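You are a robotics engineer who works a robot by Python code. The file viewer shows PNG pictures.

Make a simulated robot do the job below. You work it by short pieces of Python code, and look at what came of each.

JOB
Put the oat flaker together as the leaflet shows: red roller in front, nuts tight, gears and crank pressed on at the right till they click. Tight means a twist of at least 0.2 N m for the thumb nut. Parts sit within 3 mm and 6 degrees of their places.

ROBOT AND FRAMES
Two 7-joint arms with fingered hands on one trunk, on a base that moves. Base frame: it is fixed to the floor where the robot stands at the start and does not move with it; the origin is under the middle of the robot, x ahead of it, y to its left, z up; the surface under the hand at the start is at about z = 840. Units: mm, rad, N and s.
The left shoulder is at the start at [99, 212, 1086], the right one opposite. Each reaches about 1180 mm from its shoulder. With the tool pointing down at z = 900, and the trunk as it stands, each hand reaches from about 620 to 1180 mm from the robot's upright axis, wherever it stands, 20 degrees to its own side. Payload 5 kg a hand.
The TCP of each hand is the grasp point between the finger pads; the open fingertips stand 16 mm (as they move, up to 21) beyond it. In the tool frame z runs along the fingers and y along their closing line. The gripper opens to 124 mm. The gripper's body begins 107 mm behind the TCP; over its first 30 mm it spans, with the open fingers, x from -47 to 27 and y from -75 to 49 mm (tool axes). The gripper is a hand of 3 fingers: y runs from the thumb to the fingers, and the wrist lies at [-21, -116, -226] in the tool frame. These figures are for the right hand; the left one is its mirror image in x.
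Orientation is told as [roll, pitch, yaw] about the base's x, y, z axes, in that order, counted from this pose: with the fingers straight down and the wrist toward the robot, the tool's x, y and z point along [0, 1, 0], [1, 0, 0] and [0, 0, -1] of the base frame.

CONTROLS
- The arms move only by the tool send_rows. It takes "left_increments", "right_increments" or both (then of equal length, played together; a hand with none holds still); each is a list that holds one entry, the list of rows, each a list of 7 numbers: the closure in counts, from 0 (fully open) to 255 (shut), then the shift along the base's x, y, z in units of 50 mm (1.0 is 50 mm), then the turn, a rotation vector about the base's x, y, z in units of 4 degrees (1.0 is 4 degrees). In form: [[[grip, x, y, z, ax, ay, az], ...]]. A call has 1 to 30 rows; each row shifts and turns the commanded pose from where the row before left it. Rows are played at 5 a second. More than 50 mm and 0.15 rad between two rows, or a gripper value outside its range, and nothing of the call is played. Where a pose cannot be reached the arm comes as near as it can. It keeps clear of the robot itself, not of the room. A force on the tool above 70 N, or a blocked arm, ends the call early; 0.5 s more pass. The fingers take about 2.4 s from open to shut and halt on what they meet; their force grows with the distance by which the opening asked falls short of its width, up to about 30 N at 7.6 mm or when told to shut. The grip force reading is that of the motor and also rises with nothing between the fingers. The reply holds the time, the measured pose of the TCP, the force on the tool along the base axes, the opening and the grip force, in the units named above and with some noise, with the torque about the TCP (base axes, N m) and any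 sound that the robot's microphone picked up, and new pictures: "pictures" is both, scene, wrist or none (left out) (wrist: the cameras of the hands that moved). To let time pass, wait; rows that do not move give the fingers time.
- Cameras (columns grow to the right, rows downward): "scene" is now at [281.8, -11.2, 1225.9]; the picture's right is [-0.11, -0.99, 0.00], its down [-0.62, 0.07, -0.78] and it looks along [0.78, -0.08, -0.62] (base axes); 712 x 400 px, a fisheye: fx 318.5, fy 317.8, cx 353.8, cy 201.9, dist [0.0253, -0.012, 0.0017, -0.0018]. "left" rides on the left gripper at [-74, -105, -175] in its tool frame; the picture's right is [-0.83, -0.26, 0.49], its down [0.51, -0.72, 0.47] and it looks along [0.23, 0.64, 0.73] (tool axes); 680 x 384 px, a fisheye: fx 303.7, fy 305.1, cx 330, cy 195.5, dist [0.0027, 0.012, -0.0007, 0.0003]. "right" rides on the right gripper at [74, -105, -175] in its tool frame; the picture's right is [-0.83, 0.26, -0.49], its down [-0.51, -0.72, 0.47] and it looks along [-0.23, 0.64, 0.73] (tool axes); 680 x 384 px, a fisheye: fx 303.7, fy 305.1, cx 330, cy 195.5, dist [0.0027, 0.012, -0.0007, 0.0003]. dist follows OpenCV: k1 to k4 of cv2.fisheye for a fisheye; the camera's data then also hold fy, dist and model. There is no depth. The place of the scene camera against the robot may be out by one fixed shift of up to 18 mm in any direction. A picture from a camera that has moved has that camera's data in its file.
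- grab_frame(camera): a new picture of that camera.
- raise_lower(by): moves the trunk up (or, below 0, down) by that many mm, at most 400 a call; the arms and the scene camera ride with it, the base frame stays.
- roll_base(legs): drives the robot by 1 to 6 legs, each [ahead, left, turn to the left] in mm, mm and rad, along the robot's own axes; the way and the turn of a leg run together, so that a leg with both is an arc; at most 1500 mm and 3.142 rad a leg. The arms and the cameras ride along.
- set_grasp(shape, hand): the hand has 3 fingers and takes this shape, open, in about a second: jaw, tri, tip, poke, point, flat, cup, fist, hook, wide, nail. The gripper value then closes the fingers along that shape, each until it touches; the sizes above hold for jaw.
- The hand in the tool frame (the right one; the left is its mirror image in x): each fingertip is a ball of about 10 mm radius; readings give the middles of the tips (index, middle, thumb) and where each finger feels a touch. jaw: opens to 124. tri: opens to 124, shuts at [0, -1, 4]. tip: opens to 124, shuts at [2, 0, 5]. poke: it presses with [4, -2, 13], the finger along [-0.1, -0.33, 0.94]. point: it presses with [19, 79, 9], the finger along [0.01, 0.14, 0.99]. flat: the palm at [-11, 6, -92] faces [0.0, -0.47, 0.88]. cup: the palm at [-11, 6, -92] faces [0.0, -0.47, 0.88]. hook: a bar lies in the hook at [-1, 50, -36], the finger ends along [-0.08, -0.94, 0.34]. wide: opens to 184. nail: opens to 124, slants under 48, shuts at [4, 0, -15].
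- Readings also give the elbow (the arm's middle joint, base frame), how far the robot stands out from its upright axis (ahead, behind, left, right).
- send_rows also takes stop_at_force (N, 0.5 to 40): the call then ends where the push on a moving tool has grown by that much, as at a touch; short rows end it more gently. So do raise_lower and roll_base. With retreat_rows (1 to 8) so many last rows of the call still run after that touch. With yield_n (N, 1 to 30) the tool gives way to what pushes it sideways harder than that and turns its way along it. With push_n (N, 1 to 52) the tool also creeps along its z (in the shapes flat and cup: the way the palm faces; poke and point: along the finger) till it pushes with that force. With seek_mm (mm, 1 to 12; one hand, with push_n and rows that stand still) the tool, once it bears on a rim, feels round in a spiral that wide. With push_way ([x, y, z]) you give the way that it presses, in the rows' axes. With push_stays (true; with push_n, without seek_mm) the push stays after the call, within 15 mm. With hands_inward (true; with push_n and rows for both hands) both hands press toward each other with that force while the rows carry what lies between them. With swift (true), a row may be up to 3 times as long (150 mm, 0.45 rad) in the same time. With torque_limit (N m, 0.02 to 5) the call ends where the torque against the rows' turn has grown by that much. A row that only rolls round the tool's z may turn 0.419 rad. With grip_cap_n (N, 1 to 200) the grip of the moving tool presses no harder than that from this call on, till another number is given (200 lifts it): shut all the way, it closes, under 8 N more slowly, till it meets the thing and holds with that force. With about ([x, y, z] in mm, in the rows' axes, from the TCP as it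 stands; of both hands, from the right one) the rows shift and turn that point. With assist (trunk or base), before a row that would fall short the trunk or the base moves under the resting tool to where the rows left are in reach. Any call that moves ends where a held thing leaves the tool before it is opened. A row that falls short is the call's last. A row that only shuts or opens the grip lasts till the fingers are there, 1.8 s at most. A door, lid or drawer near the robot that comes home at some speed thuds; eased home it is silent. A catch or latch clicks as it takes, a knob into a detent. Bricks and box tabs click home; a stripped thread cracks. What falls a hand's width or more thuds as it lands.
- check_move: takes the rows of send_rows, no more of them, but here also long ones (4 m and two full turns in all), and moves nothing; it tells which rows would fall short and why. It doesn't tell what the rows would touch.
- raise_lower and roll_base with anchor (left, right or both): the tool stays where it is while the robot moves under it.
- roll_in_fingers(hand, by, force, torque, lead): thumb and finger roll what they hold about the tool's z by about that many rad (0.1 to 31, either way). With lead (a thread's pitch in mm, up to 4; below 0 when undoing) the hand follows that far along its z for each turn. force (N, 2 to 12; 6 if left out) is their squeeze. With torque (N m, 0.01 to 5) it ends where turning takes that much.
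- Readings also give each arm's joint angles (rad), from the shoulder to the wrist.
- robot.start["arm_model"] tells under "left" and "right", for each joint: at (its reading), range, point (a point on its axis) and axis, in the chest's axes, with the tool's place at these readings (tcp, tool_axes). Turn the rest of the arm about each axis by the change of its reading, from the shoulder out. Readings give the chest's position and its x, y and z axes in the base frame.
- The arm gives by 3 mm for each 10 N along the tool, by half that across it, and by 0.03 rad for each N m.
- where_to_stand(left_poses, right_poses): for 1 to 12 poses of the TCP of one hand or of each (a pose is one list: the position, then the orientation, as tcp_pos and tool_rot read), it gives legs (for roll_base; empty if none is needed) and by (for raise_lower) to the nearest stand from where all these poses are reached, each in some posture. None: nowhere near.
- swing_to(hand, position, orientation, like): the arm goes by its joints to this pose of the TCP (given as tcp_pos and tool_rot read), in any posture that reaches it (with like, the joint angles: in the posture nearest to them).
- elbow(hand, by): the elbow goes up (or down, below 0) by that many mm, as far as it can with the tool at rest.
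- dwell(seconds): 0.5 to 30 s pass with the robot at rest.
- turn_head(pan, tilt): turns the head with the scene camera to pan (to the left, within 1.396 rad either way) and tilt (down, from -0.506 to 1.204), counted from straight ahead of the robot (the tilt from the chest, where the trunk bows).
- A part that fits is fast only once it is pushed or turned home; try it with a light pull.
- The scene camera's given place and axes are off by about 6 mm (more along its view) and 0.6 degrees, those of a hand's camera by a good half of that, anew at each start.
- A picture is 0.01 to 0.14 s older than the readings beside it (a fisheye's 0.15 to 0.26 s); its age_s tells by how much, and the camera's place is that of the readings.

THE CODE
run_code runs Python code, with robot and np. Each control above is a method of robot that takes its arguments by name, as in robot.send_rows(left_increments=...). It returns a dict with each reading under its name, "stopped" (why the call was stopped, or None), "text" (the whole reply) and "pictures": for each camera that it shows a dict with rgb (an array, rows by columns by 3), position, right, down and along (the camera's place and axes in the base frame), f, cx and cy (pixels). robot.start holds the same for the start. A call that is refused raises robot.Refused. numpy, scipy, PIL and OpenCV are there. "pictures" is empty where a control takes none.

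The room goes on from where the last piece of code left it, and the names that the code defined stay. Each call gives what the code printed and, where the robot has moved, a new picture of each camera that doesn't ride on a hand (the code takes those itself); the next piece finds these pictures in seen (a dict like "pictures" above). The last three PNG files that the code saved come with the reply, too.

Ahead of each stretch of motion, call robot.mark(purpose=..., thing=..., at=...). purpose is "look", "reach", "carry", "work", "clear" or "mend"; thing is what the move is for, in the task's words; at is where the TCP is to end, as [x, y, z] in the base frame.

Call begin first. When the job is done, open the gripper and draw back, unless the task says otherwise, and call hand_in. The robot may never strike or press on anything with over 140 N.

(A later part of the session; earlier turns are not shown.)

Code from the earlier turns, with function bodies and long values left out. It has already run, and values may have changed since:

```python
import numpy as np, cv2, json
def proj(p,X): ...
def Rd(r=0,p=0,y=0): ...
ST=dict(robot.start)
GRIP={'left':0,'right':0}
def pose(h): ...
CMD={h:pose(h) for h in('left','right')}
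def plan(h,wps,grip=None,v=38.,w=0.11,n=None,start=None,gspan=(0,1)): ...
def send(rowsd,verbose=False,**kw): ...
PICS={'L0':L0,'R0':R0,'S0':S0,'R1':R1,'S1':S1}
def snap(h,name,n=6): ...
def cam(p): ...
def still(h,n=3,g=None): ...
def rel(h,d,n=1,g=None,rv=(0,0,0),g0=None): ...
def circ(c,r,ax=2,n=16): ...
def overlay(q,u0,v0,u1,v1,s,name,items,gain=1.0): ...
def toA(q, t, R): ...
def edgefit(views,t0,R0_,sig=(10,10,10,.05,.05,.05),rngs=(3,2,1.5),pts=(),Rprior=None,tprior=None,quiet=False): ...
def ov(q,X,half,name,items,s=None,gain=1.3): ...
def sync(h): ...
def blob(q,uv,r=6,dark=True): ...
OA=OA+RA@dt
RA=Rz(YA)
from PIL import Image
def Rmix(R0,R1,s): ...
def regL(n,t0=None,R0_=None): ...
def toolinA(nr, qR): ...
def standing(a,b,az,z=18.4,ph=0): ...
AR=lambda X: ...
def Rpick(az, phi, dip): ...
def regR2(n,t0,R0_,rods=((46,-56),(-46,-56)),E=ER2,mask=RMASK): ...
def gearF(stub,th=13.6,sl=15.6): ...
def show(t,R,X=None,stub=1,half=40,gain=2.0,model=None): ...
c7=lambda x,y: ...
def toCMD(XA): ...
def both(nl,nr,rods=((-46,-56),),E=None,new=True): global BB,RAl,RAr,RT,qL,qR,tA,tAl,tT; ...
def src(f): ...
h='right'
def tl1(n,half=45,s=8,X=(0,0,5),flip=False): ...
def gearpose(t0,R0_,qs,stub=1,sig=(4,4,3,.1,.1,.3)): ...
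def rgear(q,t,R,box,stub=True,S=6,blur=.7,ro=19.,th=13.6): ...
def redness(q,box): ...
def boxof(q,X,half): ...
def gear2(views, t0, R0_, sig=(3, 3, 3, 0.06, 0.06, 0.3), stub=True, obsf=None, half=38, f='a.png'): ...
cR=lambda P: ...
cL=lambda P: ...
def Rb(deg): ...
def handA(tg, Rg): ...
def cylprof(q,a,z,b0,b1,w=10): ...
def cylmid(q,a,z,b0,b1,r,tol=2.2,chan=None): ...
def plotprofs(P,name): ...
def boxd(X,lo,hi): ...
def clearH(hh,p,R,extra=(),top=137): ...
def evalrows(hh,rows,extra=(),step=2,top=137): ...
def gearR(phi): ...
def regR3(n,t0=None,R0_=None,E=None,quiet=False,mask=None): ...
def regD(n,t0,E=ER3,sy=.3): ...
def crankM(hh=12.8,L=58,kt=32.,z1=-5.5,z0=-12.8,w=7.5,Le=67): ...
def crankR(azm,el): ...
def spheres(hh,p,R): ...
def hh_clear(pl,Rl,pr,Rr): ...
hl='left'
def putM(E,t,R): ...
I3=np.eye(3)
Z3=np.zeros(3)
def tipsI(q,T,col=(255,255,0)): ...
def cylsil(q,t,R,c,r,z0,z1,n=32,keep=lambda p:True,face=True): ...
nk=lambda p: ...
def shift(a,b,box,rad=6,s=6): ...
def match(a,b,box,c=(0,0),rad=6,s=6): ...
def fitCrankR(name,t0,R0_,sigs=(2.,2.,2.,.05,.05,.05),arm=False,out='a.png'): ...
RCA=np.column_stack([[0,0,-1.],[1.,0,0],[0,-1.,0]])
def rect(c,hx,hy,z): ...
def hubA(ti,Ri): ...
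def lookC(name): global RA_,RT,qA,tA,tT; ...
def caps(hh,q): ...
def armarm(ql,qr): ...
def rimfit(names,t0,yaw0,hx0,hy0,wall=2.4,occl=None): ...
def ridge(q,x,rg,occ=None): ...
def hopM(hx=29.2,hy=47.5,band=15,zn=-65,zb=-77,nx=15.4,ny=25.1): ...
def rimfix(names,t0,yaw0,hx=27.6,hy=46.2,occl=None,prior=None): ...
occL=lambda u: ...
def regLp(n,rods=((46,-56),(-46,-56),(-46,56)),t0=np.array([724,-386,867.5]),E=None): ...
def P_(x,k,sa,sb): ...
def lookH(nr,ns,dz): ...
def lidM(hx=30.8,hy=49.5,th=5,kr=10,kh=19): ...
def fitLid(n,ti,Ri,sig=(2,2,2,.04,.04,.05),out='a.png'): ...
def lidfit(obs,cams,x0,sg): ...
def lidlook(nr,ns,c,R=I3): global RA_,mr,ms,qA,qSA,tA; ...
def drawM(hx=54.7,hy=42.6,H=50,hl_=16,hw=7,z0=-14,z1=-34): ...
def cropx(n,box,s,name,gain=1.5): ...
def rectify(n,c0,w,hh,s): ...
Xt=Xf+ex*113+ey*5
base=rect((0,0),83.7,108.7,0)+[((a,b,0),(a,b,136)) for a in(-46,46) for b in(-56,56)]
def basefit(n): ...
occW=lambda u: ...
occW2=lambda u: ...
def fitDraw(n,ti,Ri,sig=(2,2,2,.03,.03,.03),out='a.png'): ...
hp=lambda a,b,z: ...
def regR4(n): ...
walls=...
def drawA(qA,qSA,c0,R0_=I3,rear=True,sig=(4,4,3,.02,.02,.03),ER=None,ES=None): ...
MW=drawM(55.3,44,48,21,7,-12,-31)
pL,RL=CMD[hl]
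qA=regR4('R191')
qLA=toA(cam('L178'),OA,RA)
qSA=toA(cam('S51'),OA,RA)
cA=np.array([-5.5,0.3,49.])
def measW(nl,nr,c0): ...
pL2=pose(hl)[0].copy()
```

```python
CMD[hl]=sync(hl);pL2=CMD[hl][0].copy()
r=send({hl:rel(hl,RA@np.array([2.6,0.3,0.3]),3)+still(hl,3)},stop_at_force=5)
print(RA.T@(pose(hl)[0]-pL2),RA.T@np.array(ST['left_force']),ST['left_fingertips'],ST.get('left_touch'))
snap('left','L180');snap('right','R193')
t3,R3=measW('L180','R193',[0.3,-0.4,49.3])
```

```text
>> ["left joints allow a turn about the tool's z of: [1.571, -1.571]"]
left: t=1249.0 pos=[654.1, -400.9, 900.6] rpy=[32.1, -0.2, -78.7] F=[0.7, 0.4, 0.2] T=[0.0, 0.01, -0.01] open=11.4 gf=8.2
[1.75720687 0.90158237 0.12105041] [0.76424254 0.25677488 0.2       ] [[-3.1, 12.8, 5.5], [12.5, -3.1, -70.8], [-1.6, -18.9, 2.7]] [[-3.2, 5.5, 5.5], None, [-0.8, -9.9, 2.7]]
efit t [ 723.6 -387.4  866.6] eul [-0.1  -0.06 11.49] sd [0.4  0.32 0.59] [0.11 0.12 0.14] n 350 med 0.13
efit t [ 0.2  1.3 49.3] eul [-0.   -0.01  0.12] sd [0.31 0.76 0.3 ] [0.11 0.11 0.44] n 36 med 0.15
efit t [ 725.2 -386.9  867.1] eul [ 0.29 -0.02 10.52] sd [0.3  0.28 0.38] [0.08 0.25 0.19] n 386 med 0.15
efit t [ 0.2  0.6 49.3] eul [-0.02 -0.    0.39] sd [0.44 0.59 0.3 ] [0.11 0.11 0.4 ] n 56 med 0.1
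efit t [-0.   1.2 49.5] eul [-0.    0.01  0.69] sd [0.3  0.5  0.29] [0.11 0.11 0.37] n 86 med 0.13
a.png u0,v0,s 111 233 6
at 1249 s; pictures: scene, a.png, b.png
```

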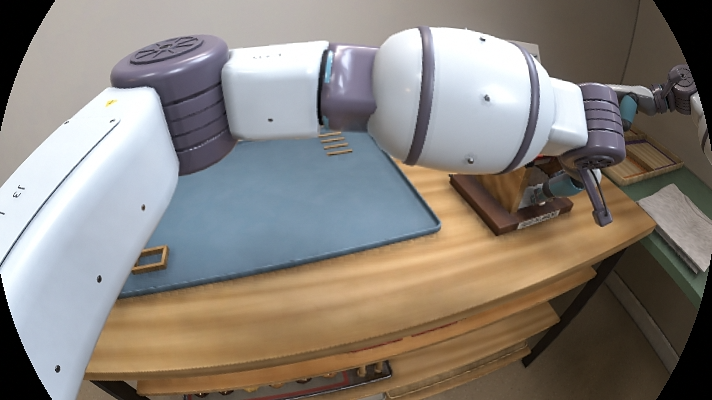

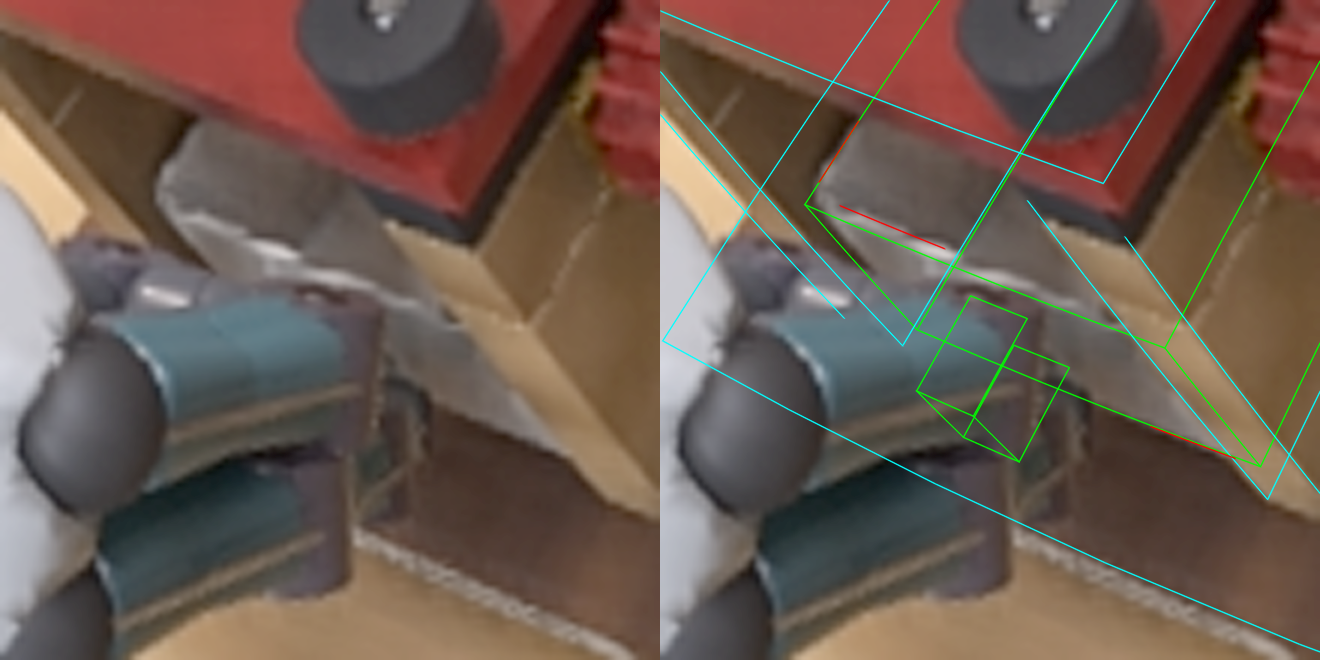

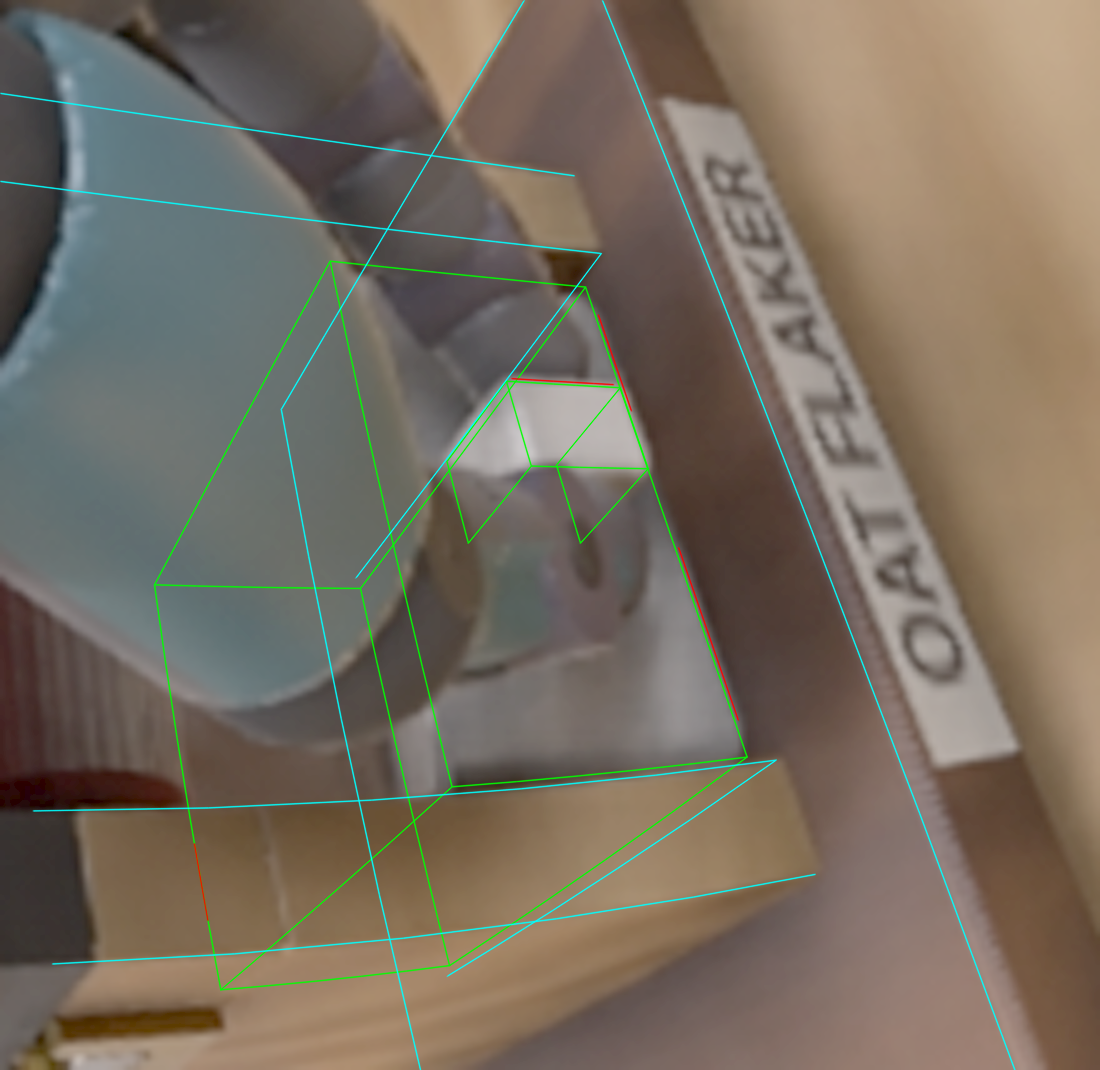

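```python
def topview(n):
    im=rectify(n,Xt,80,90,7).astype(np.float32);g=(im/255.)**1.7*255
    G=g.mean(2);m=(G<(G[5:15,:].mean()*.55)).astype(np.uint8);m[:60]=0
    m=cv2.morphologyEx(m,cv2.MORPH_CLOSE,np.ones((9,9),np.uint8));cs=max(cv2.findContours(m,cv2.RETR_EXTERNAL,cv2.CHAIN_APPROX_NONE)[0],key=cv2.contourArea)
    M=np.zeros_like(m);cv2.fillPoly(M,[cs],1);M=cv2.morphologyEx(M,cv2.MORPH_OPEN,np.ones((70,70),np.uint8));P=np.argwhere(M)[:,::-1]
    c=np.float32([P[np.argmin(P[:,0]+P[:,1])],P[np.argmax(P[:,0]-P[:,1])],P[np.argmax(P[:,0]+P[:,1])],P[np.argmin(P[:,0]-P[:,1])]])
    Hm=cv2.getPerspectiveTransform(c,np.float32([[-83.7,-108.7],[83.7,-108.7],[83.7,108.7],[-83.7,108.7]])*4+[400,500]*np.ones((4,1),np.float32)) if False else cv2.getPerspectiveTransform(c,(np.array([[-83.7,-108.7],[83.7,-108.7],[83.7,108.7],[-83.7,108.7]])*4+[400,500]).astype(np.float32))
    return cv2.warpPerspective(g,Hm,(800,1100),flags=cv2.INTER_CUBIC)
def half(p,i0,i1,lo,hi):
    s=p[i0:i1];t=(lo+hi)/2;k=np.where((s[:-1]-t)*(s[1:]-t)<=0)[0]
    return np.nan if len(k)==0 else i0+k[0]+(t-s[k[0]])/(s[k[0]+1]-s[k[0]])
out=[];TV=[]
for n in('R126','R127','R128','R112','R111','R113','R35','R36','R110','R129'):
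    try:
        T=topview(n)
    except Exception as e:print(n,e);continue
    B=T[...,1];p=B[488:512].mean(0);pl_=T[...,0][420:460].mean(0)-T[...,1][420:460].mean(0);lid=T[...,1][420:460].mean(0)
    pk=p[105:155].max();bg=B[420:460,85:140].mean();red=p[185:250].mean()
    tip=half(p,80,130,bg,pk);end=half(p,130,190,pk,red)
    l0=half(lid,250,300,lid[200:250].mean(),lid[310:360].mean());l1=half(lid,500,550,lid[450:490].mean(),lid[560:600].mean())
    e0=half(lid,40,95,lid[15:40].mean(),lid[90:140].mean());e1=half(lid,705,760,lid[660:710].mean(),lid[760:790].mean())
    pv=B[:,112:150].mean(1);w0=half(pv,440,500,bg,pk);w1=half(pv,500,560,pk,bg)
    sc=167.4/(e1-e0);c0=(l0+l1)/2;out.append([(tip-c0)*sc,(end-c0)*sc,(w1-w0)*sc,(l1-l0)*sc,(e0-c0)*sc]);TV.append(T)
out=np.array(out);print(out.round(1));print(np.nanmedian(out,0).round(2))
Image.fromarray(np.clip(255*(np.mean(TV,0).clip(0)/255)**(1/1.5),0,255).astype(np.uint8)).save('a.png')
for n,f in[('R7','b.png'),('L8','c.png')]:
    try:
        q=basefit(n);ov(q,np.array([55,0,0.]),60,f,[(base+rect((63,0),5,40,0)+rect((63,0),5,40,9),Z3,I3,(0,255,0))],s=6,gain=2.0)
    except Exception as e:print(n,e)
```

```text
[[-73.4 -58.9  13.5  58.2 -82.6]
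 [-75.1 -59.7  11.2  57.2 -82.8]
 [-75.5 -60.4  11.3  57.6 -83.6]
 [-73.6 -59.7  12.3  58.3 -83.1]
 [-75.4 -59.9  12.7  57.7 -84. ]
 [-75.5 -59.6  13.7  57.5 -84. ]
 [-74.6 -59.4  13.3  58.  -83.4]
 [-74.8 -59.3  13.2  57.8 -83.7]
 [-74.2 -60.9  11.6  58.1 -84. ]
 [-76.6 -59.7  12.2  59.2 -83.2]]
[-74.97 -59.69  12.5   57.92 -83.53]
efit t [ 716.2 -384.8  865.6] eul [-0.    0.   13.12] sd [1.25 2.48 1.5 ] [0.23 0.23 0.62] n 32 med 0.26
b.png u0,v0,s 291 192 6
efit t [ 726.8 -381.3  870.1] eul [ 0.29 -0.23  8.3 ] sd [0.14 0.18 0.61] [0.21 0.22 0.1 ] n 265 med 0.15
c.png u0,v0,s 298 238 6
at 1249 s; pictures: a.png, b.png, c.png
```

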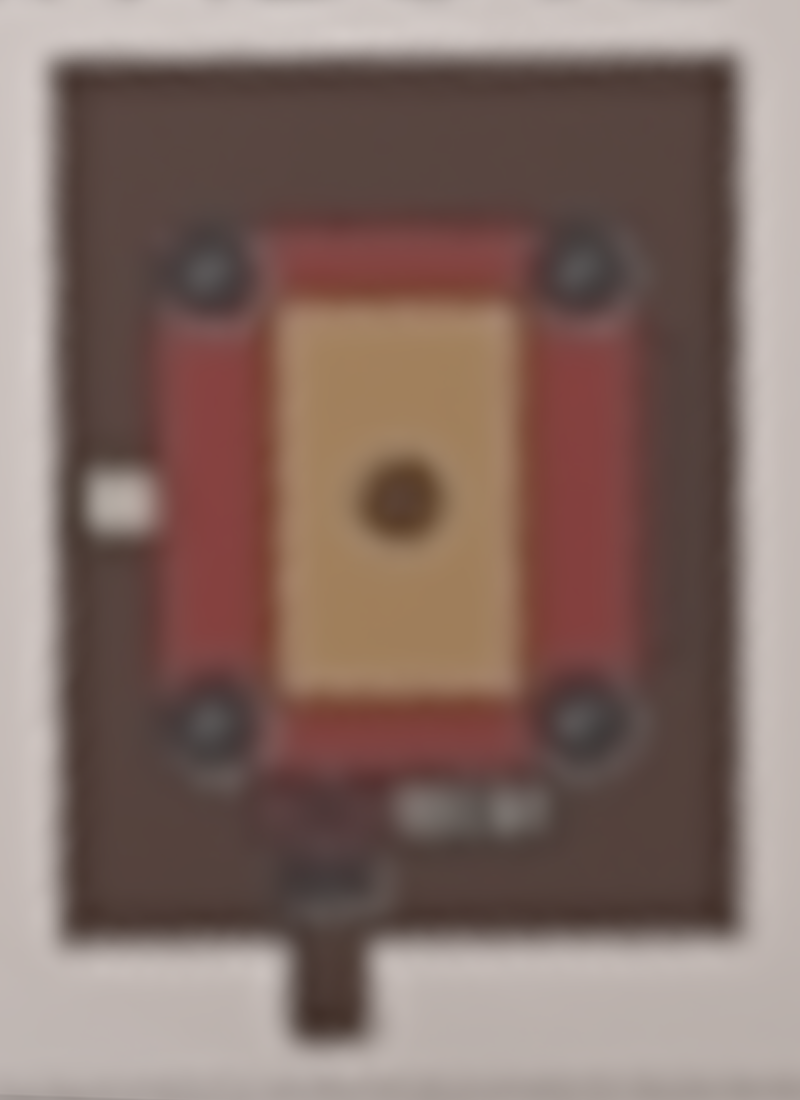

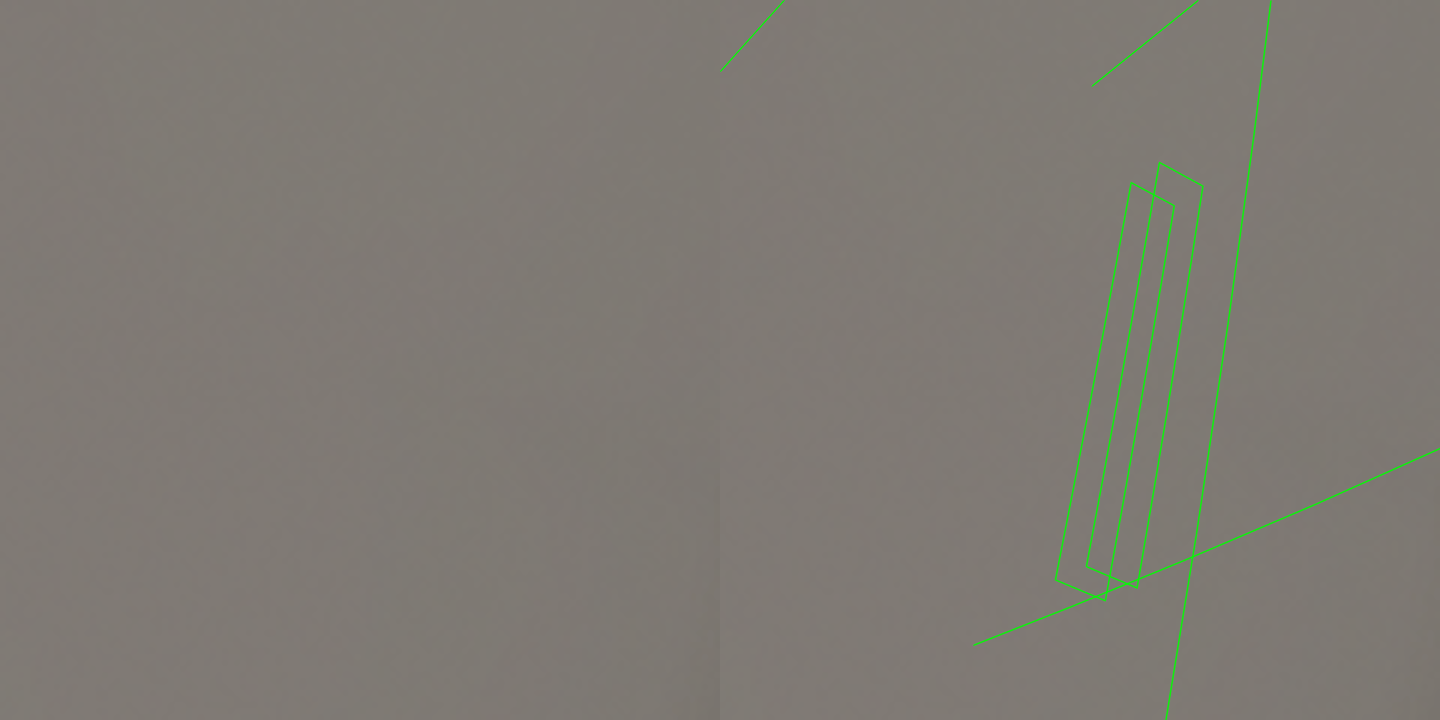

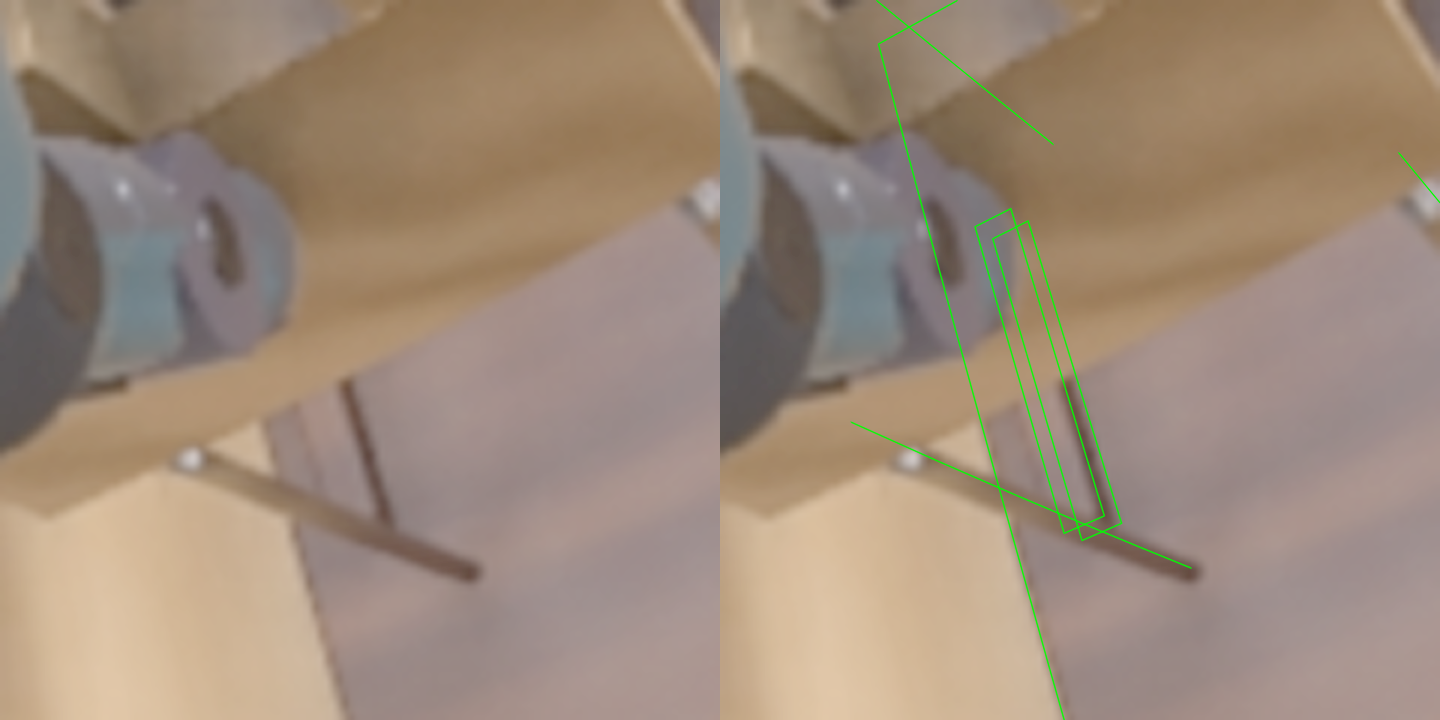

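```python
CMD[hl]=sync(hl);CMD[h]=sync(h);pL,RL=CMD[hl];pR,RR=CMD[h]
pE=np.array([590,-130,1060.]);RE=Rd(0,0,-50)
g0=GRIP[hl];GRIP[hl]=180
wpsL=[(pL+RA@np.array([-30,0,14]),RL),(pL+RA@np.array([-65,40,70]),Rmix(RL,RE,.2)),(pE+[0,0,0],RE)]
wpsL=[(pL+RA@np.array([-30,0,14]),RL),(pL+RA@np.array([-62,50,70]),Rmix(RL,RE,.2)),([610,-100,1040],Rmix(RL,RE,.8)),([680,120,1050],Rd(0,0,-20))]
rows2=plan(hl,wpsL,grip=0,v=30,w=.08,gspan=(.15,.7));GRIP[hl]=g0
pER=pR+np.array([-40,-75,90.])
rowsR=plan(h,[(pER,RR)],grip=0,v=14)
evalrows(hl,rows2,step=2,top=225);print(len(rows2),len(rowsR));evalrows(h,rowsR,step=3,top=225)
print(robot.check_move(left_increments=[rows2],right_increments=[rowsR+still(h,len(rows2)-len(rowsR),g=0)])['text'])
```

```text
0 [ 646. -403.  904.] [ 2.29 -0.1  -1.61  1.66  0.89 -1.12  0.39] e 0.0 clr [7, 265, 542, 647, 42] arm 57 328 cam 108
2 [ 608. -400.  932.] [ 2.3  -0.1  -1.56  1.73  0.92 -1.2   0.46] e 0.0 clr [45, 309, 553, 668, 70] arm 95 373 cam 108
4 [ 584. -361.  972.] [ 2.32 -0.03 -1.47  1.83  1.   -1.29  0.54] e 0.0 clr [60, 339, 539, 659, 111] arm 94 406 cam 108
6 [ 586. -314.  994.] [ 2.32  0.07 -1.42  1.9   1.06 -1.33  0.58] e 0.0 clr [47, 342, 509, 626, 133] arm 89 409 cam 108
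8 [ 591. -256. 1013.] [ 2.31  0.19 -1.36  1.98  1.14 -1.36  0.6 ] e 0.0 clr [43, 342, 471, 577, 151] arm 108 406 cam 108
10 [ 597. -193. 1027.] [ 2.3   0.32 -1.31  2.04  1.22 -1.37  0.61] e 0.0 clr [87, 339, 420, 521, 166] arm 148 402 cam 108
12 [ 606. -131. 1037.] [ 2.28  0.45 -1.26  2.09  1.3  -1.37  0.61] e 0.0 clr [143, 343, 367, 467, 175] arm 199 404 cam 108
14 [ 615.  -73. 1042.] [ 2.27  0.57 -1.22  2.12  1.34 -1.39  0.65] e 0.0 clr [199, 351, 317, 417, 180] arm 250 411 cam 108
16 [ 629.  -17. 1046.] [ 2.27  0.68 -1.21  2.15  1.34 -1.42  0.72] e 0.0 clr [255, 363, 269, 370, 184] arm 299 422 cam 108
18 [ 647.   39. 1048.] [ 2.27  0.77 -1.21  2.15  1.34 -1.45  0.78] e 0.0 clr [310, 376, 224, 322, 187] arm 350 435 cam 108
20 [ 669.   94. 1050.] [ 2.27  0.86 -1.21  2.13  1.34 -1.47  0.83] e 0.0 clr [366, 397, 183, 276, 189] arm 397 451 cam 108
22 [ 680.  120. 1050.] [ 2.27  0.9  -1.21  2.11  1.33 -1.48  0.85] e 0.0 clr [394, 410, 164, 251, 189] arm 419 461 cam 108
23 11
0 [ 733. -567.  991.] [ 2.04  1.42 -1.22  1.39  2.16 -1.17 -0.12] e 0.0 clr [94, 207, 812, 862, 129] arm 139 260 cam 106
3 [ 721. -590. 1018.] [ 2.06  1.42 -1.18  1.35  2.16 -1.24 -0.13] e 0.0 clr [114, 234, 836, 889, 156] arm 162 286 cam 105
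6 [ 708. -615. 1048.] [ 2.09  1.43 -1.14  1.3   2.15 -1.33 -0.13] e 0.0 clr [136, 261, 863, 919, 186] arm 191 314 cam 104
9 [ 696. -638. 1075.] [ 2.12  1.42 -1.1   1.24  2.13 -1.41 -0.14] e 0.0 clr [156, 286, 889, 946, 213] arm 220 341 cam 102
10 [ 694. -640. 1078.] [ 2.12  1.42 -1.09  1.24  2.13 -1.42 -0.14] e 0.0 clr [158, 289, 891, 949, 216] arm 224 344 cam 102
every row is in reach
left fingertips at the last pose, as now bent (base frame): [[691.0, 112.0, 1045.0], [681.0, 132.0, 1121.0], [661.0, 125.0, 1047.0]]
right fingertips at the last pose, as now bent (base frame): [[725.0, -631.0, 1076.0], [697.0, -682.0, 1119.0], [664.0, -644.0, 1073.0]]
at 1249 s; pictures: scene
```

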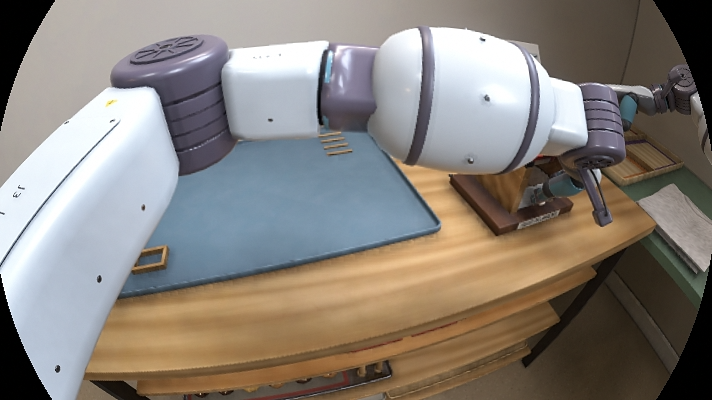

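```python
robot.mark(purpose='clear',thing='drawer',at=[680,120,1050])
g0=GRIP[hl];GRIP[hl]=180
rows2=plan(hl,wpsL,grip=0,v=30,w=.08,gspan=(.42,.95));GRIP[hl]=g0
r=send({hl:rel(hl,[0,0,0],1,g=180)+rows2})
snap('left','L181');snap('right','R194',n=10);snap('scene','S52',n=10)
qA=regR4('R194');qSA=toA(cam('S52'),OA,RA)
ERf=[((-52.7,-28,0),(-52.7,36,0)),((-55.3,-36,-48.7),(-55.3,-18,-48.7)),((-55.3,15,-48.7),(-55.3,36,-48.7)),((-50,44,0),(-35,44,0)),((-76.3,-6,-12),(-76.3,6,-12)),((-58,7.5,-12),(-75,7.5,-12)),((-58,-7.5,-31),(-75,-7.5,-31)),((-76.3,-7.5,-13),(-76.3,-7.5,-30))]
tW,RW=edgefit([(qA,ERf)],np.array([0.1,0.7,49.3]),I3,sig=(3,3,.3,.002,.002,.02),rngs=(2.5,2,1.5))
MWf=drawM(55.3,44,48.7,21,7.5,-12,-31)
ov(qA,np.array([-60,0,35.]),55,'a.png',[(MWf,np.array([0,0,49.3]),I3,(0,255,0)),(walls,Z3,I3,(0,255,255))],s=6,gain=1.5)
Image.fromarray(PICS['R194']['rgb'][60:384,40:340]).resize((1050,1134),Image.BICUBIC).save('b.png')
Image.fromarray(PICS['S52']['rgb'][70:245,435:600]).resize((990,1050),Image.BICUBIC).save('c.png')
```

```text
DEV left [ 0.7 -3.3  0.3] 0.002
  >> ["left joints allow a turn about the tool's z of: [3.665, -2.269]"]
left: t=1255.2 pos=[680.7, 116.7, 1050.3] rpy=[0.0, -0.1, -19.9] F=[-0.7, -0.8, -0.4] T=[0.03, -0.01, -0.01] open=115.3 gf=0.2
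efit t [ 723.8 -387.7  866.3] eul [-0.16 -0.12 11.49] sd [0.37 0.3  0.58] [0.11 0.12 0.13] n 319 med 0.12
efit t [ 0.2  2.5 49.3] eul [-0.01 -0.01 -0.05] sd [0.23 0.71 0.3 ] [0.11 0.11 0.52] n 78 med 0.21
a.png u0,v0,s 112 234 6
at 1255 s; pictures: scene, a.png, b.png, c.png
```

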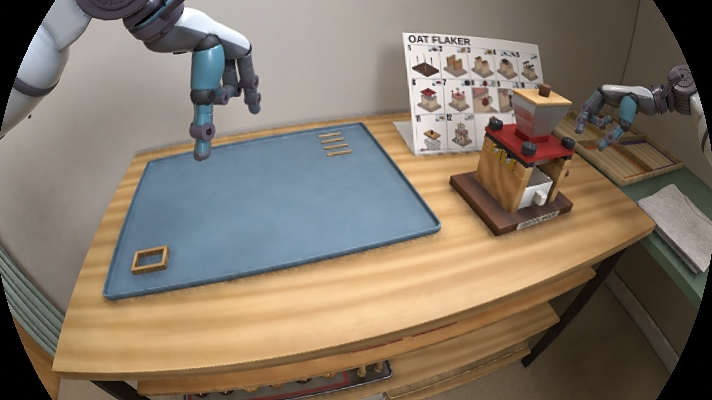

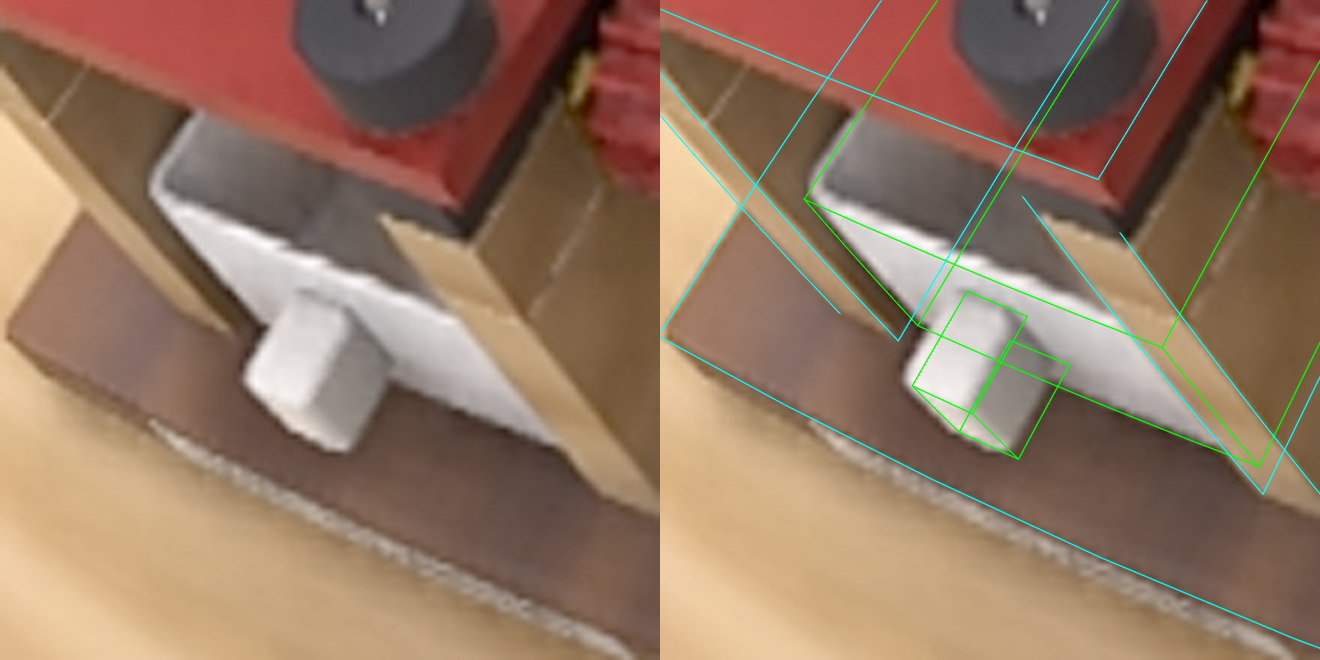

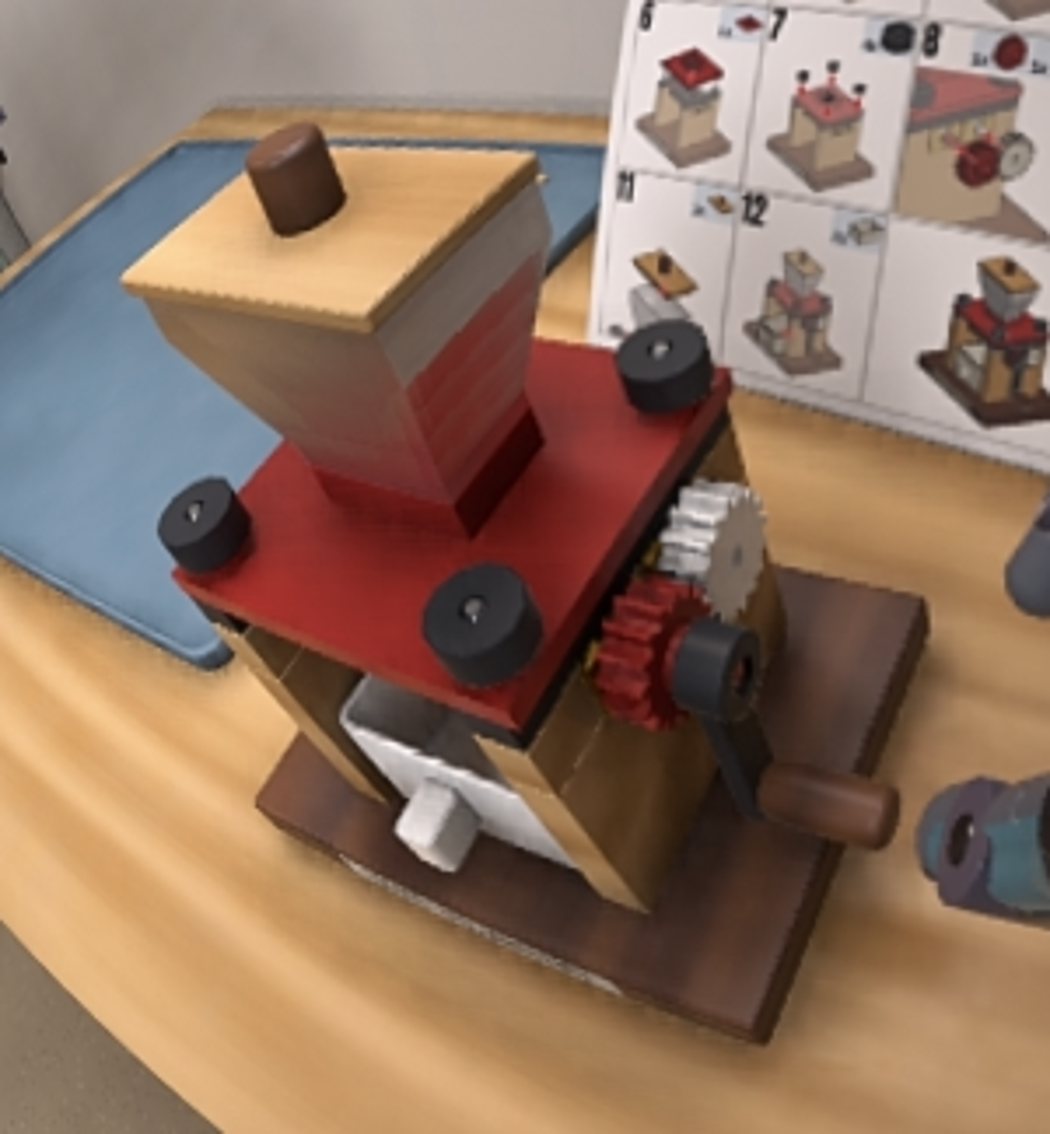

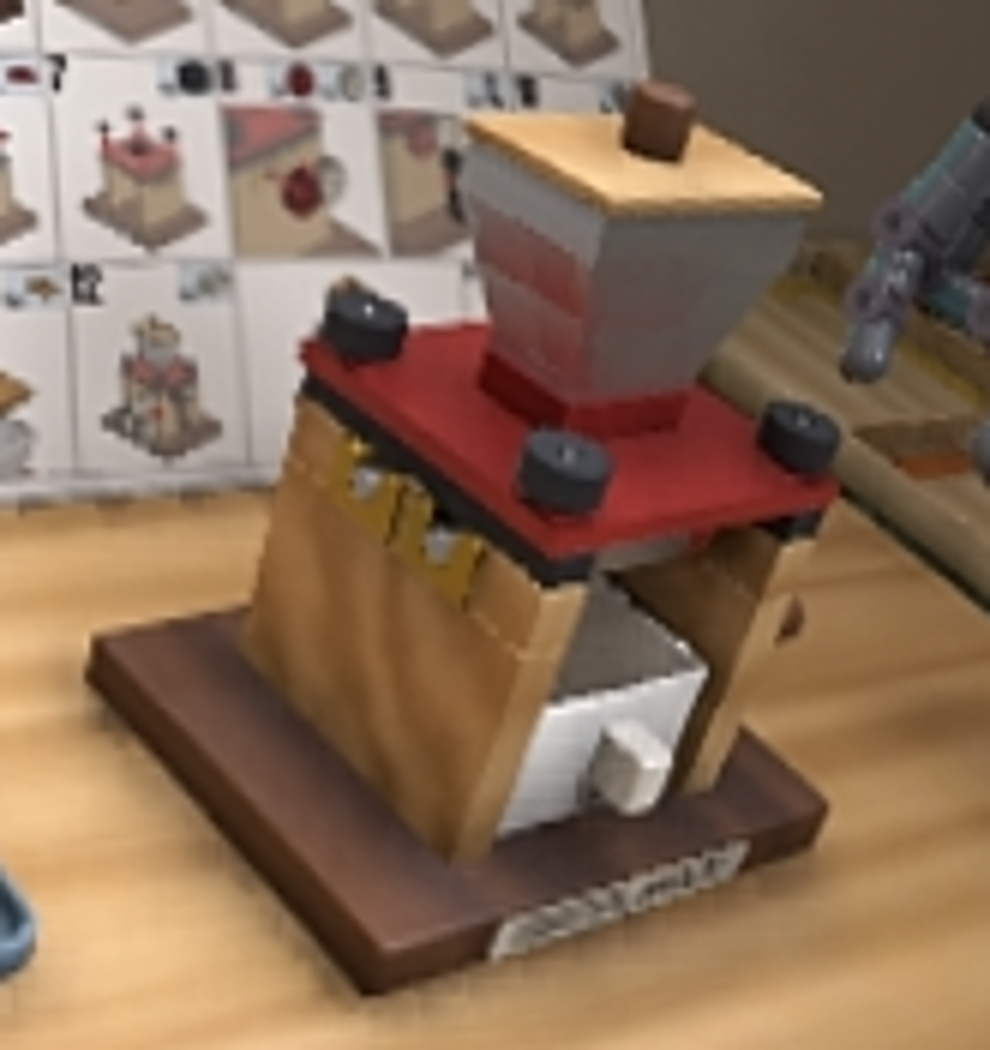

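```python
qq=cam('S52');q=toA(qq,OA,RA);pts=[]
for a,b in((46,56),(-46,-56),(-46,56)):
    uv=blob(q,blob(q,proj(q,[a,b,136.3]),3,False),2,False);pts.append((qq,(a,b,136.3),uv))
ESc=[((-60,47,5),(-60,47,45)),((-60,47,55),(-60,47,95)),((-60,-47,5),(-60,-47,95)),((-60,-65,25),(-60,-65,45)),((-60,65,5),(-60,65,95)),((60,65,10),(60,65,95)),((-80,108.7,-20),(80,108.7,-20))][:6]+[((83.7,68,0),(83.7,105,0)),((-80,-108.7,0),(-45,-108.7,0)),((-83.7,-100,0),(-83.7,100,0)),((-80,108.7,0),(80,108.7,0)),((-59.8,-60,111.7),(-59.8,-45,111.7))]
ts,Rs=edgefit([(qq,ESc)],OA,RA,sig=(3,3,3,.004,.004,.005),rngs=(2,1.5,1.2),pts=pts);qS_=toA(qq,ts,Rs)
ESd=[((-53.5,-42.6,-4),(-53.5,-42.6,-44)),((-55.3,8,-48.7),(-55.3,36,-48.7)),((-52.7,-36,0),(-52.7,30,0)),((-76.3,-7.5,-13),(-76.3,-7.5,-30)),((-76.3,-6,-31),(-76.3,6,-31)),((-45,-44,0),(20,-44,0))]
t_s,R_s=edgefit([(qS_,ESd)],np.array([0.1,1,49.3]),I3,sig=(3,3,.3,.002,.002,.01),rngs=(2,1.5,1.2))
t_b,R_b=edgefit([(qS_,ESd),(qA,ERf)],np.array([0.1,1,49.3]),I3,sig=(3,3,1.5,.002,.002,.02),rngs=(2,1.5,1.2))
ov(qS_,np.array([-60,0,35.]),32,'a.png',[(MWf,t_b,R_b,(0,255,0)),(walls,Z3,I3,(0,255,255))],s=11,gain=1.5)
ov(qA,np.array([-60,0,35.]),55,'b.png',[(MWf,t_b,R_b,(0,255,0)),(walls,Z3,I3,(0,255,255))],s=6,gain=1.5)
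a_,b_=PICS['R193']['rgb'],PICS['R194']['rgb']
print('corner',match(a_,b_,(135,254,152,270),rad=4),'nut',match(a_,b_,(160,225,195,255),rad=4),'wall',match(a_,b_,(185,270,205,295),rad=4))
```

```text
efit t [ 724.2 -386.6  865.4] eul [-1.000e-02  2.000e-02  1.122e+01] sd [0.94 0.84 0.9 ] [0.16 0.18 0.17] n 232 med 0.2
efit t [ 1.7 -1.2 49.3] eul [0.   0.01 0.01] sd [0.57 0.99 0.3 ] [0.11 0.11 0.51] n 60 med 0.12
efit t [-0.2  1.5 50.9] eul [-0.01 -0.01  0.13] sd [0.24 0.54 0.44] [0.11 0.11 0.47] n 132 med 0.16
a.png u0,v0,s 506 161 11
b.png u0,v0,s 112 234 6
corner (array([-0.17, -0.17]), 0.88) nut (array([0.33, 0.  ]), 0.98) wall (array([-0.17,  0.  ]), 0.61)
at 1255 s; pictures: a.png, b.png
```

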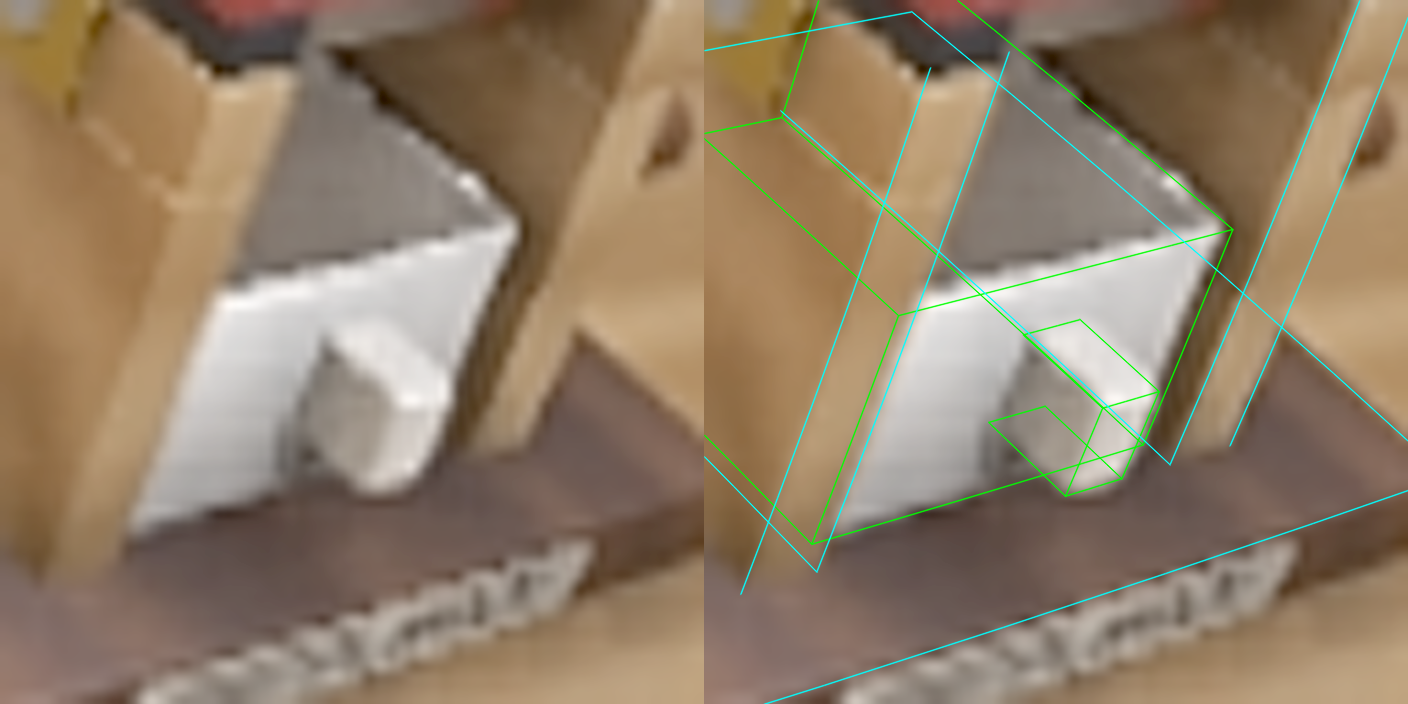

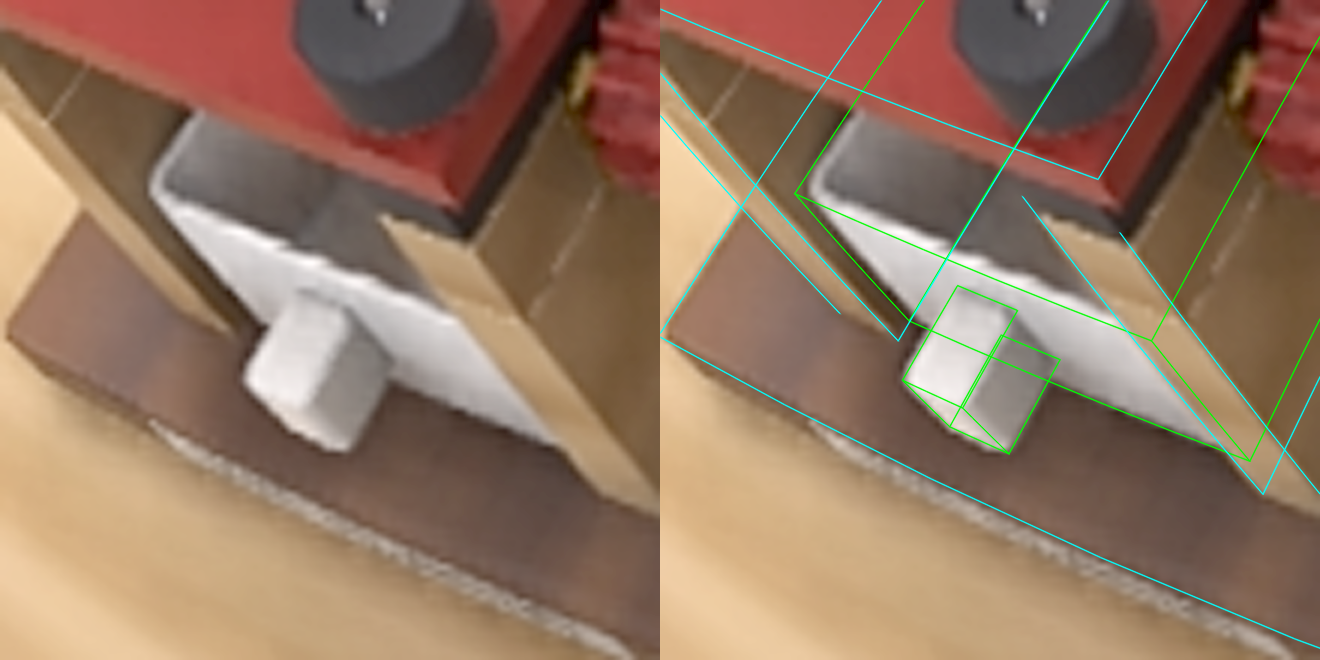

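```python
Tm=np.mean(TV,0);Gm=255*(Tm.clip(0)/255)**(1/1.0)
# half-way edges in the picture's own (display) values
def col_(x0,x1):return Gm[:,x0:x1].mean(1).mean(1)
pb=col_(560,680);e0=half(pb,30,100,pb[10:35].mean(),pb[100:150].mean());e1=half(pb,900,980,pb[870:900].mean(),pb[980:1010].mean())
pk=col_(312,345);ke=half(pk,1000,1080,pk[970:1010].mean(),pk[1070:1095].mean())
pl2=col_(300,340);l0=half(pl2,270,330,pl2[240:270].mean(),pl2[330:400].mean());l1=half(pl2,670,730,pl2[600:670].mean(),pl2[725:750].mean())
pw=col_(420,540);w0=half(pw,770,810,pw[760:775].min(),pw[795:825].max());w1=half(pw,815,870,pw[795:825].max(),pw[860:900].mean())
bias=((e1-e0)/4-217.4);sc=(217.4+99.8)/((e1-e0)+(l1-l0));c0=(e0+e1+l0+l1)/4
print('base',(e0-c0)*sc,(e1-c0)*sc,'lid',(l0-c0)*sc,(l1-c0)*sc,'knob end',(ke-c0)*sc,'knob - base edge',(ke-e1)*sc,'white gear',(w0-c0)*sc,(w1-c0)*sc)
# the real one, from the left camera's view from above (L165) and the right camera (R194)
qL5,_,_=regLp('L165',t0=np.array([724,-386,867.5]))
def gearsM(bw_=-83.3,br=-84.6,bh=-102.5):
    E=[]
    for a,b0 in((18,bw_),(-18,br)):E+=circ((a,b0,90.9),20,ax=1,n=24)+circ((a,b0+13,90.9),20,ax=1,n=24)
    return E
ov(qL5,np.array([-5,-100,70.]),55,'a.png',[(gearsM(),Z3,I3,(0,255,0)),(crankM(kt=33),np.array([-18,-102.5,90.9]),RCA,(0,255,255)),(rect((0,0),83.7,108.7,0)+rect((0,0),59.8,68.3,119.7),Z3,I3,(255,255,0))],s=7,gain=1.8)
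ov(qA,np.array([-5,-100,70.]),60,'b.png',[(gearsM(),Z3,I3,(0,255,0)),(crankM(kt=33),np.array([-18,-102.5,90.9]),RCA,(0,255,255)),(rect((0,0),83.7,108.7,0)+rect((0,0),59.8,68.3,119.7),Z3,I3,(255,255,0))],s=6,gain=1.6)
```

```text
base -110.68264133035113 110.00666715910776 lid -47.917358669648856 48.59333284089222 knob end 135.89103946168464 knob - base edge 25.884372302576864 white gear 73.15881004863432 83.10699327653775
efit t [ 721.5 -387.6  871.9] eul [ 0.53 -0.05 11.25] sd [0.29 0.17 0.6 ] [0.12 0.14 0.14] n 206 med 0.11
a.png u0,v0,s 422 198 7
b.png u0,v0,s 199 193 6
at 1255 s; pictures: a.png, b.png
```

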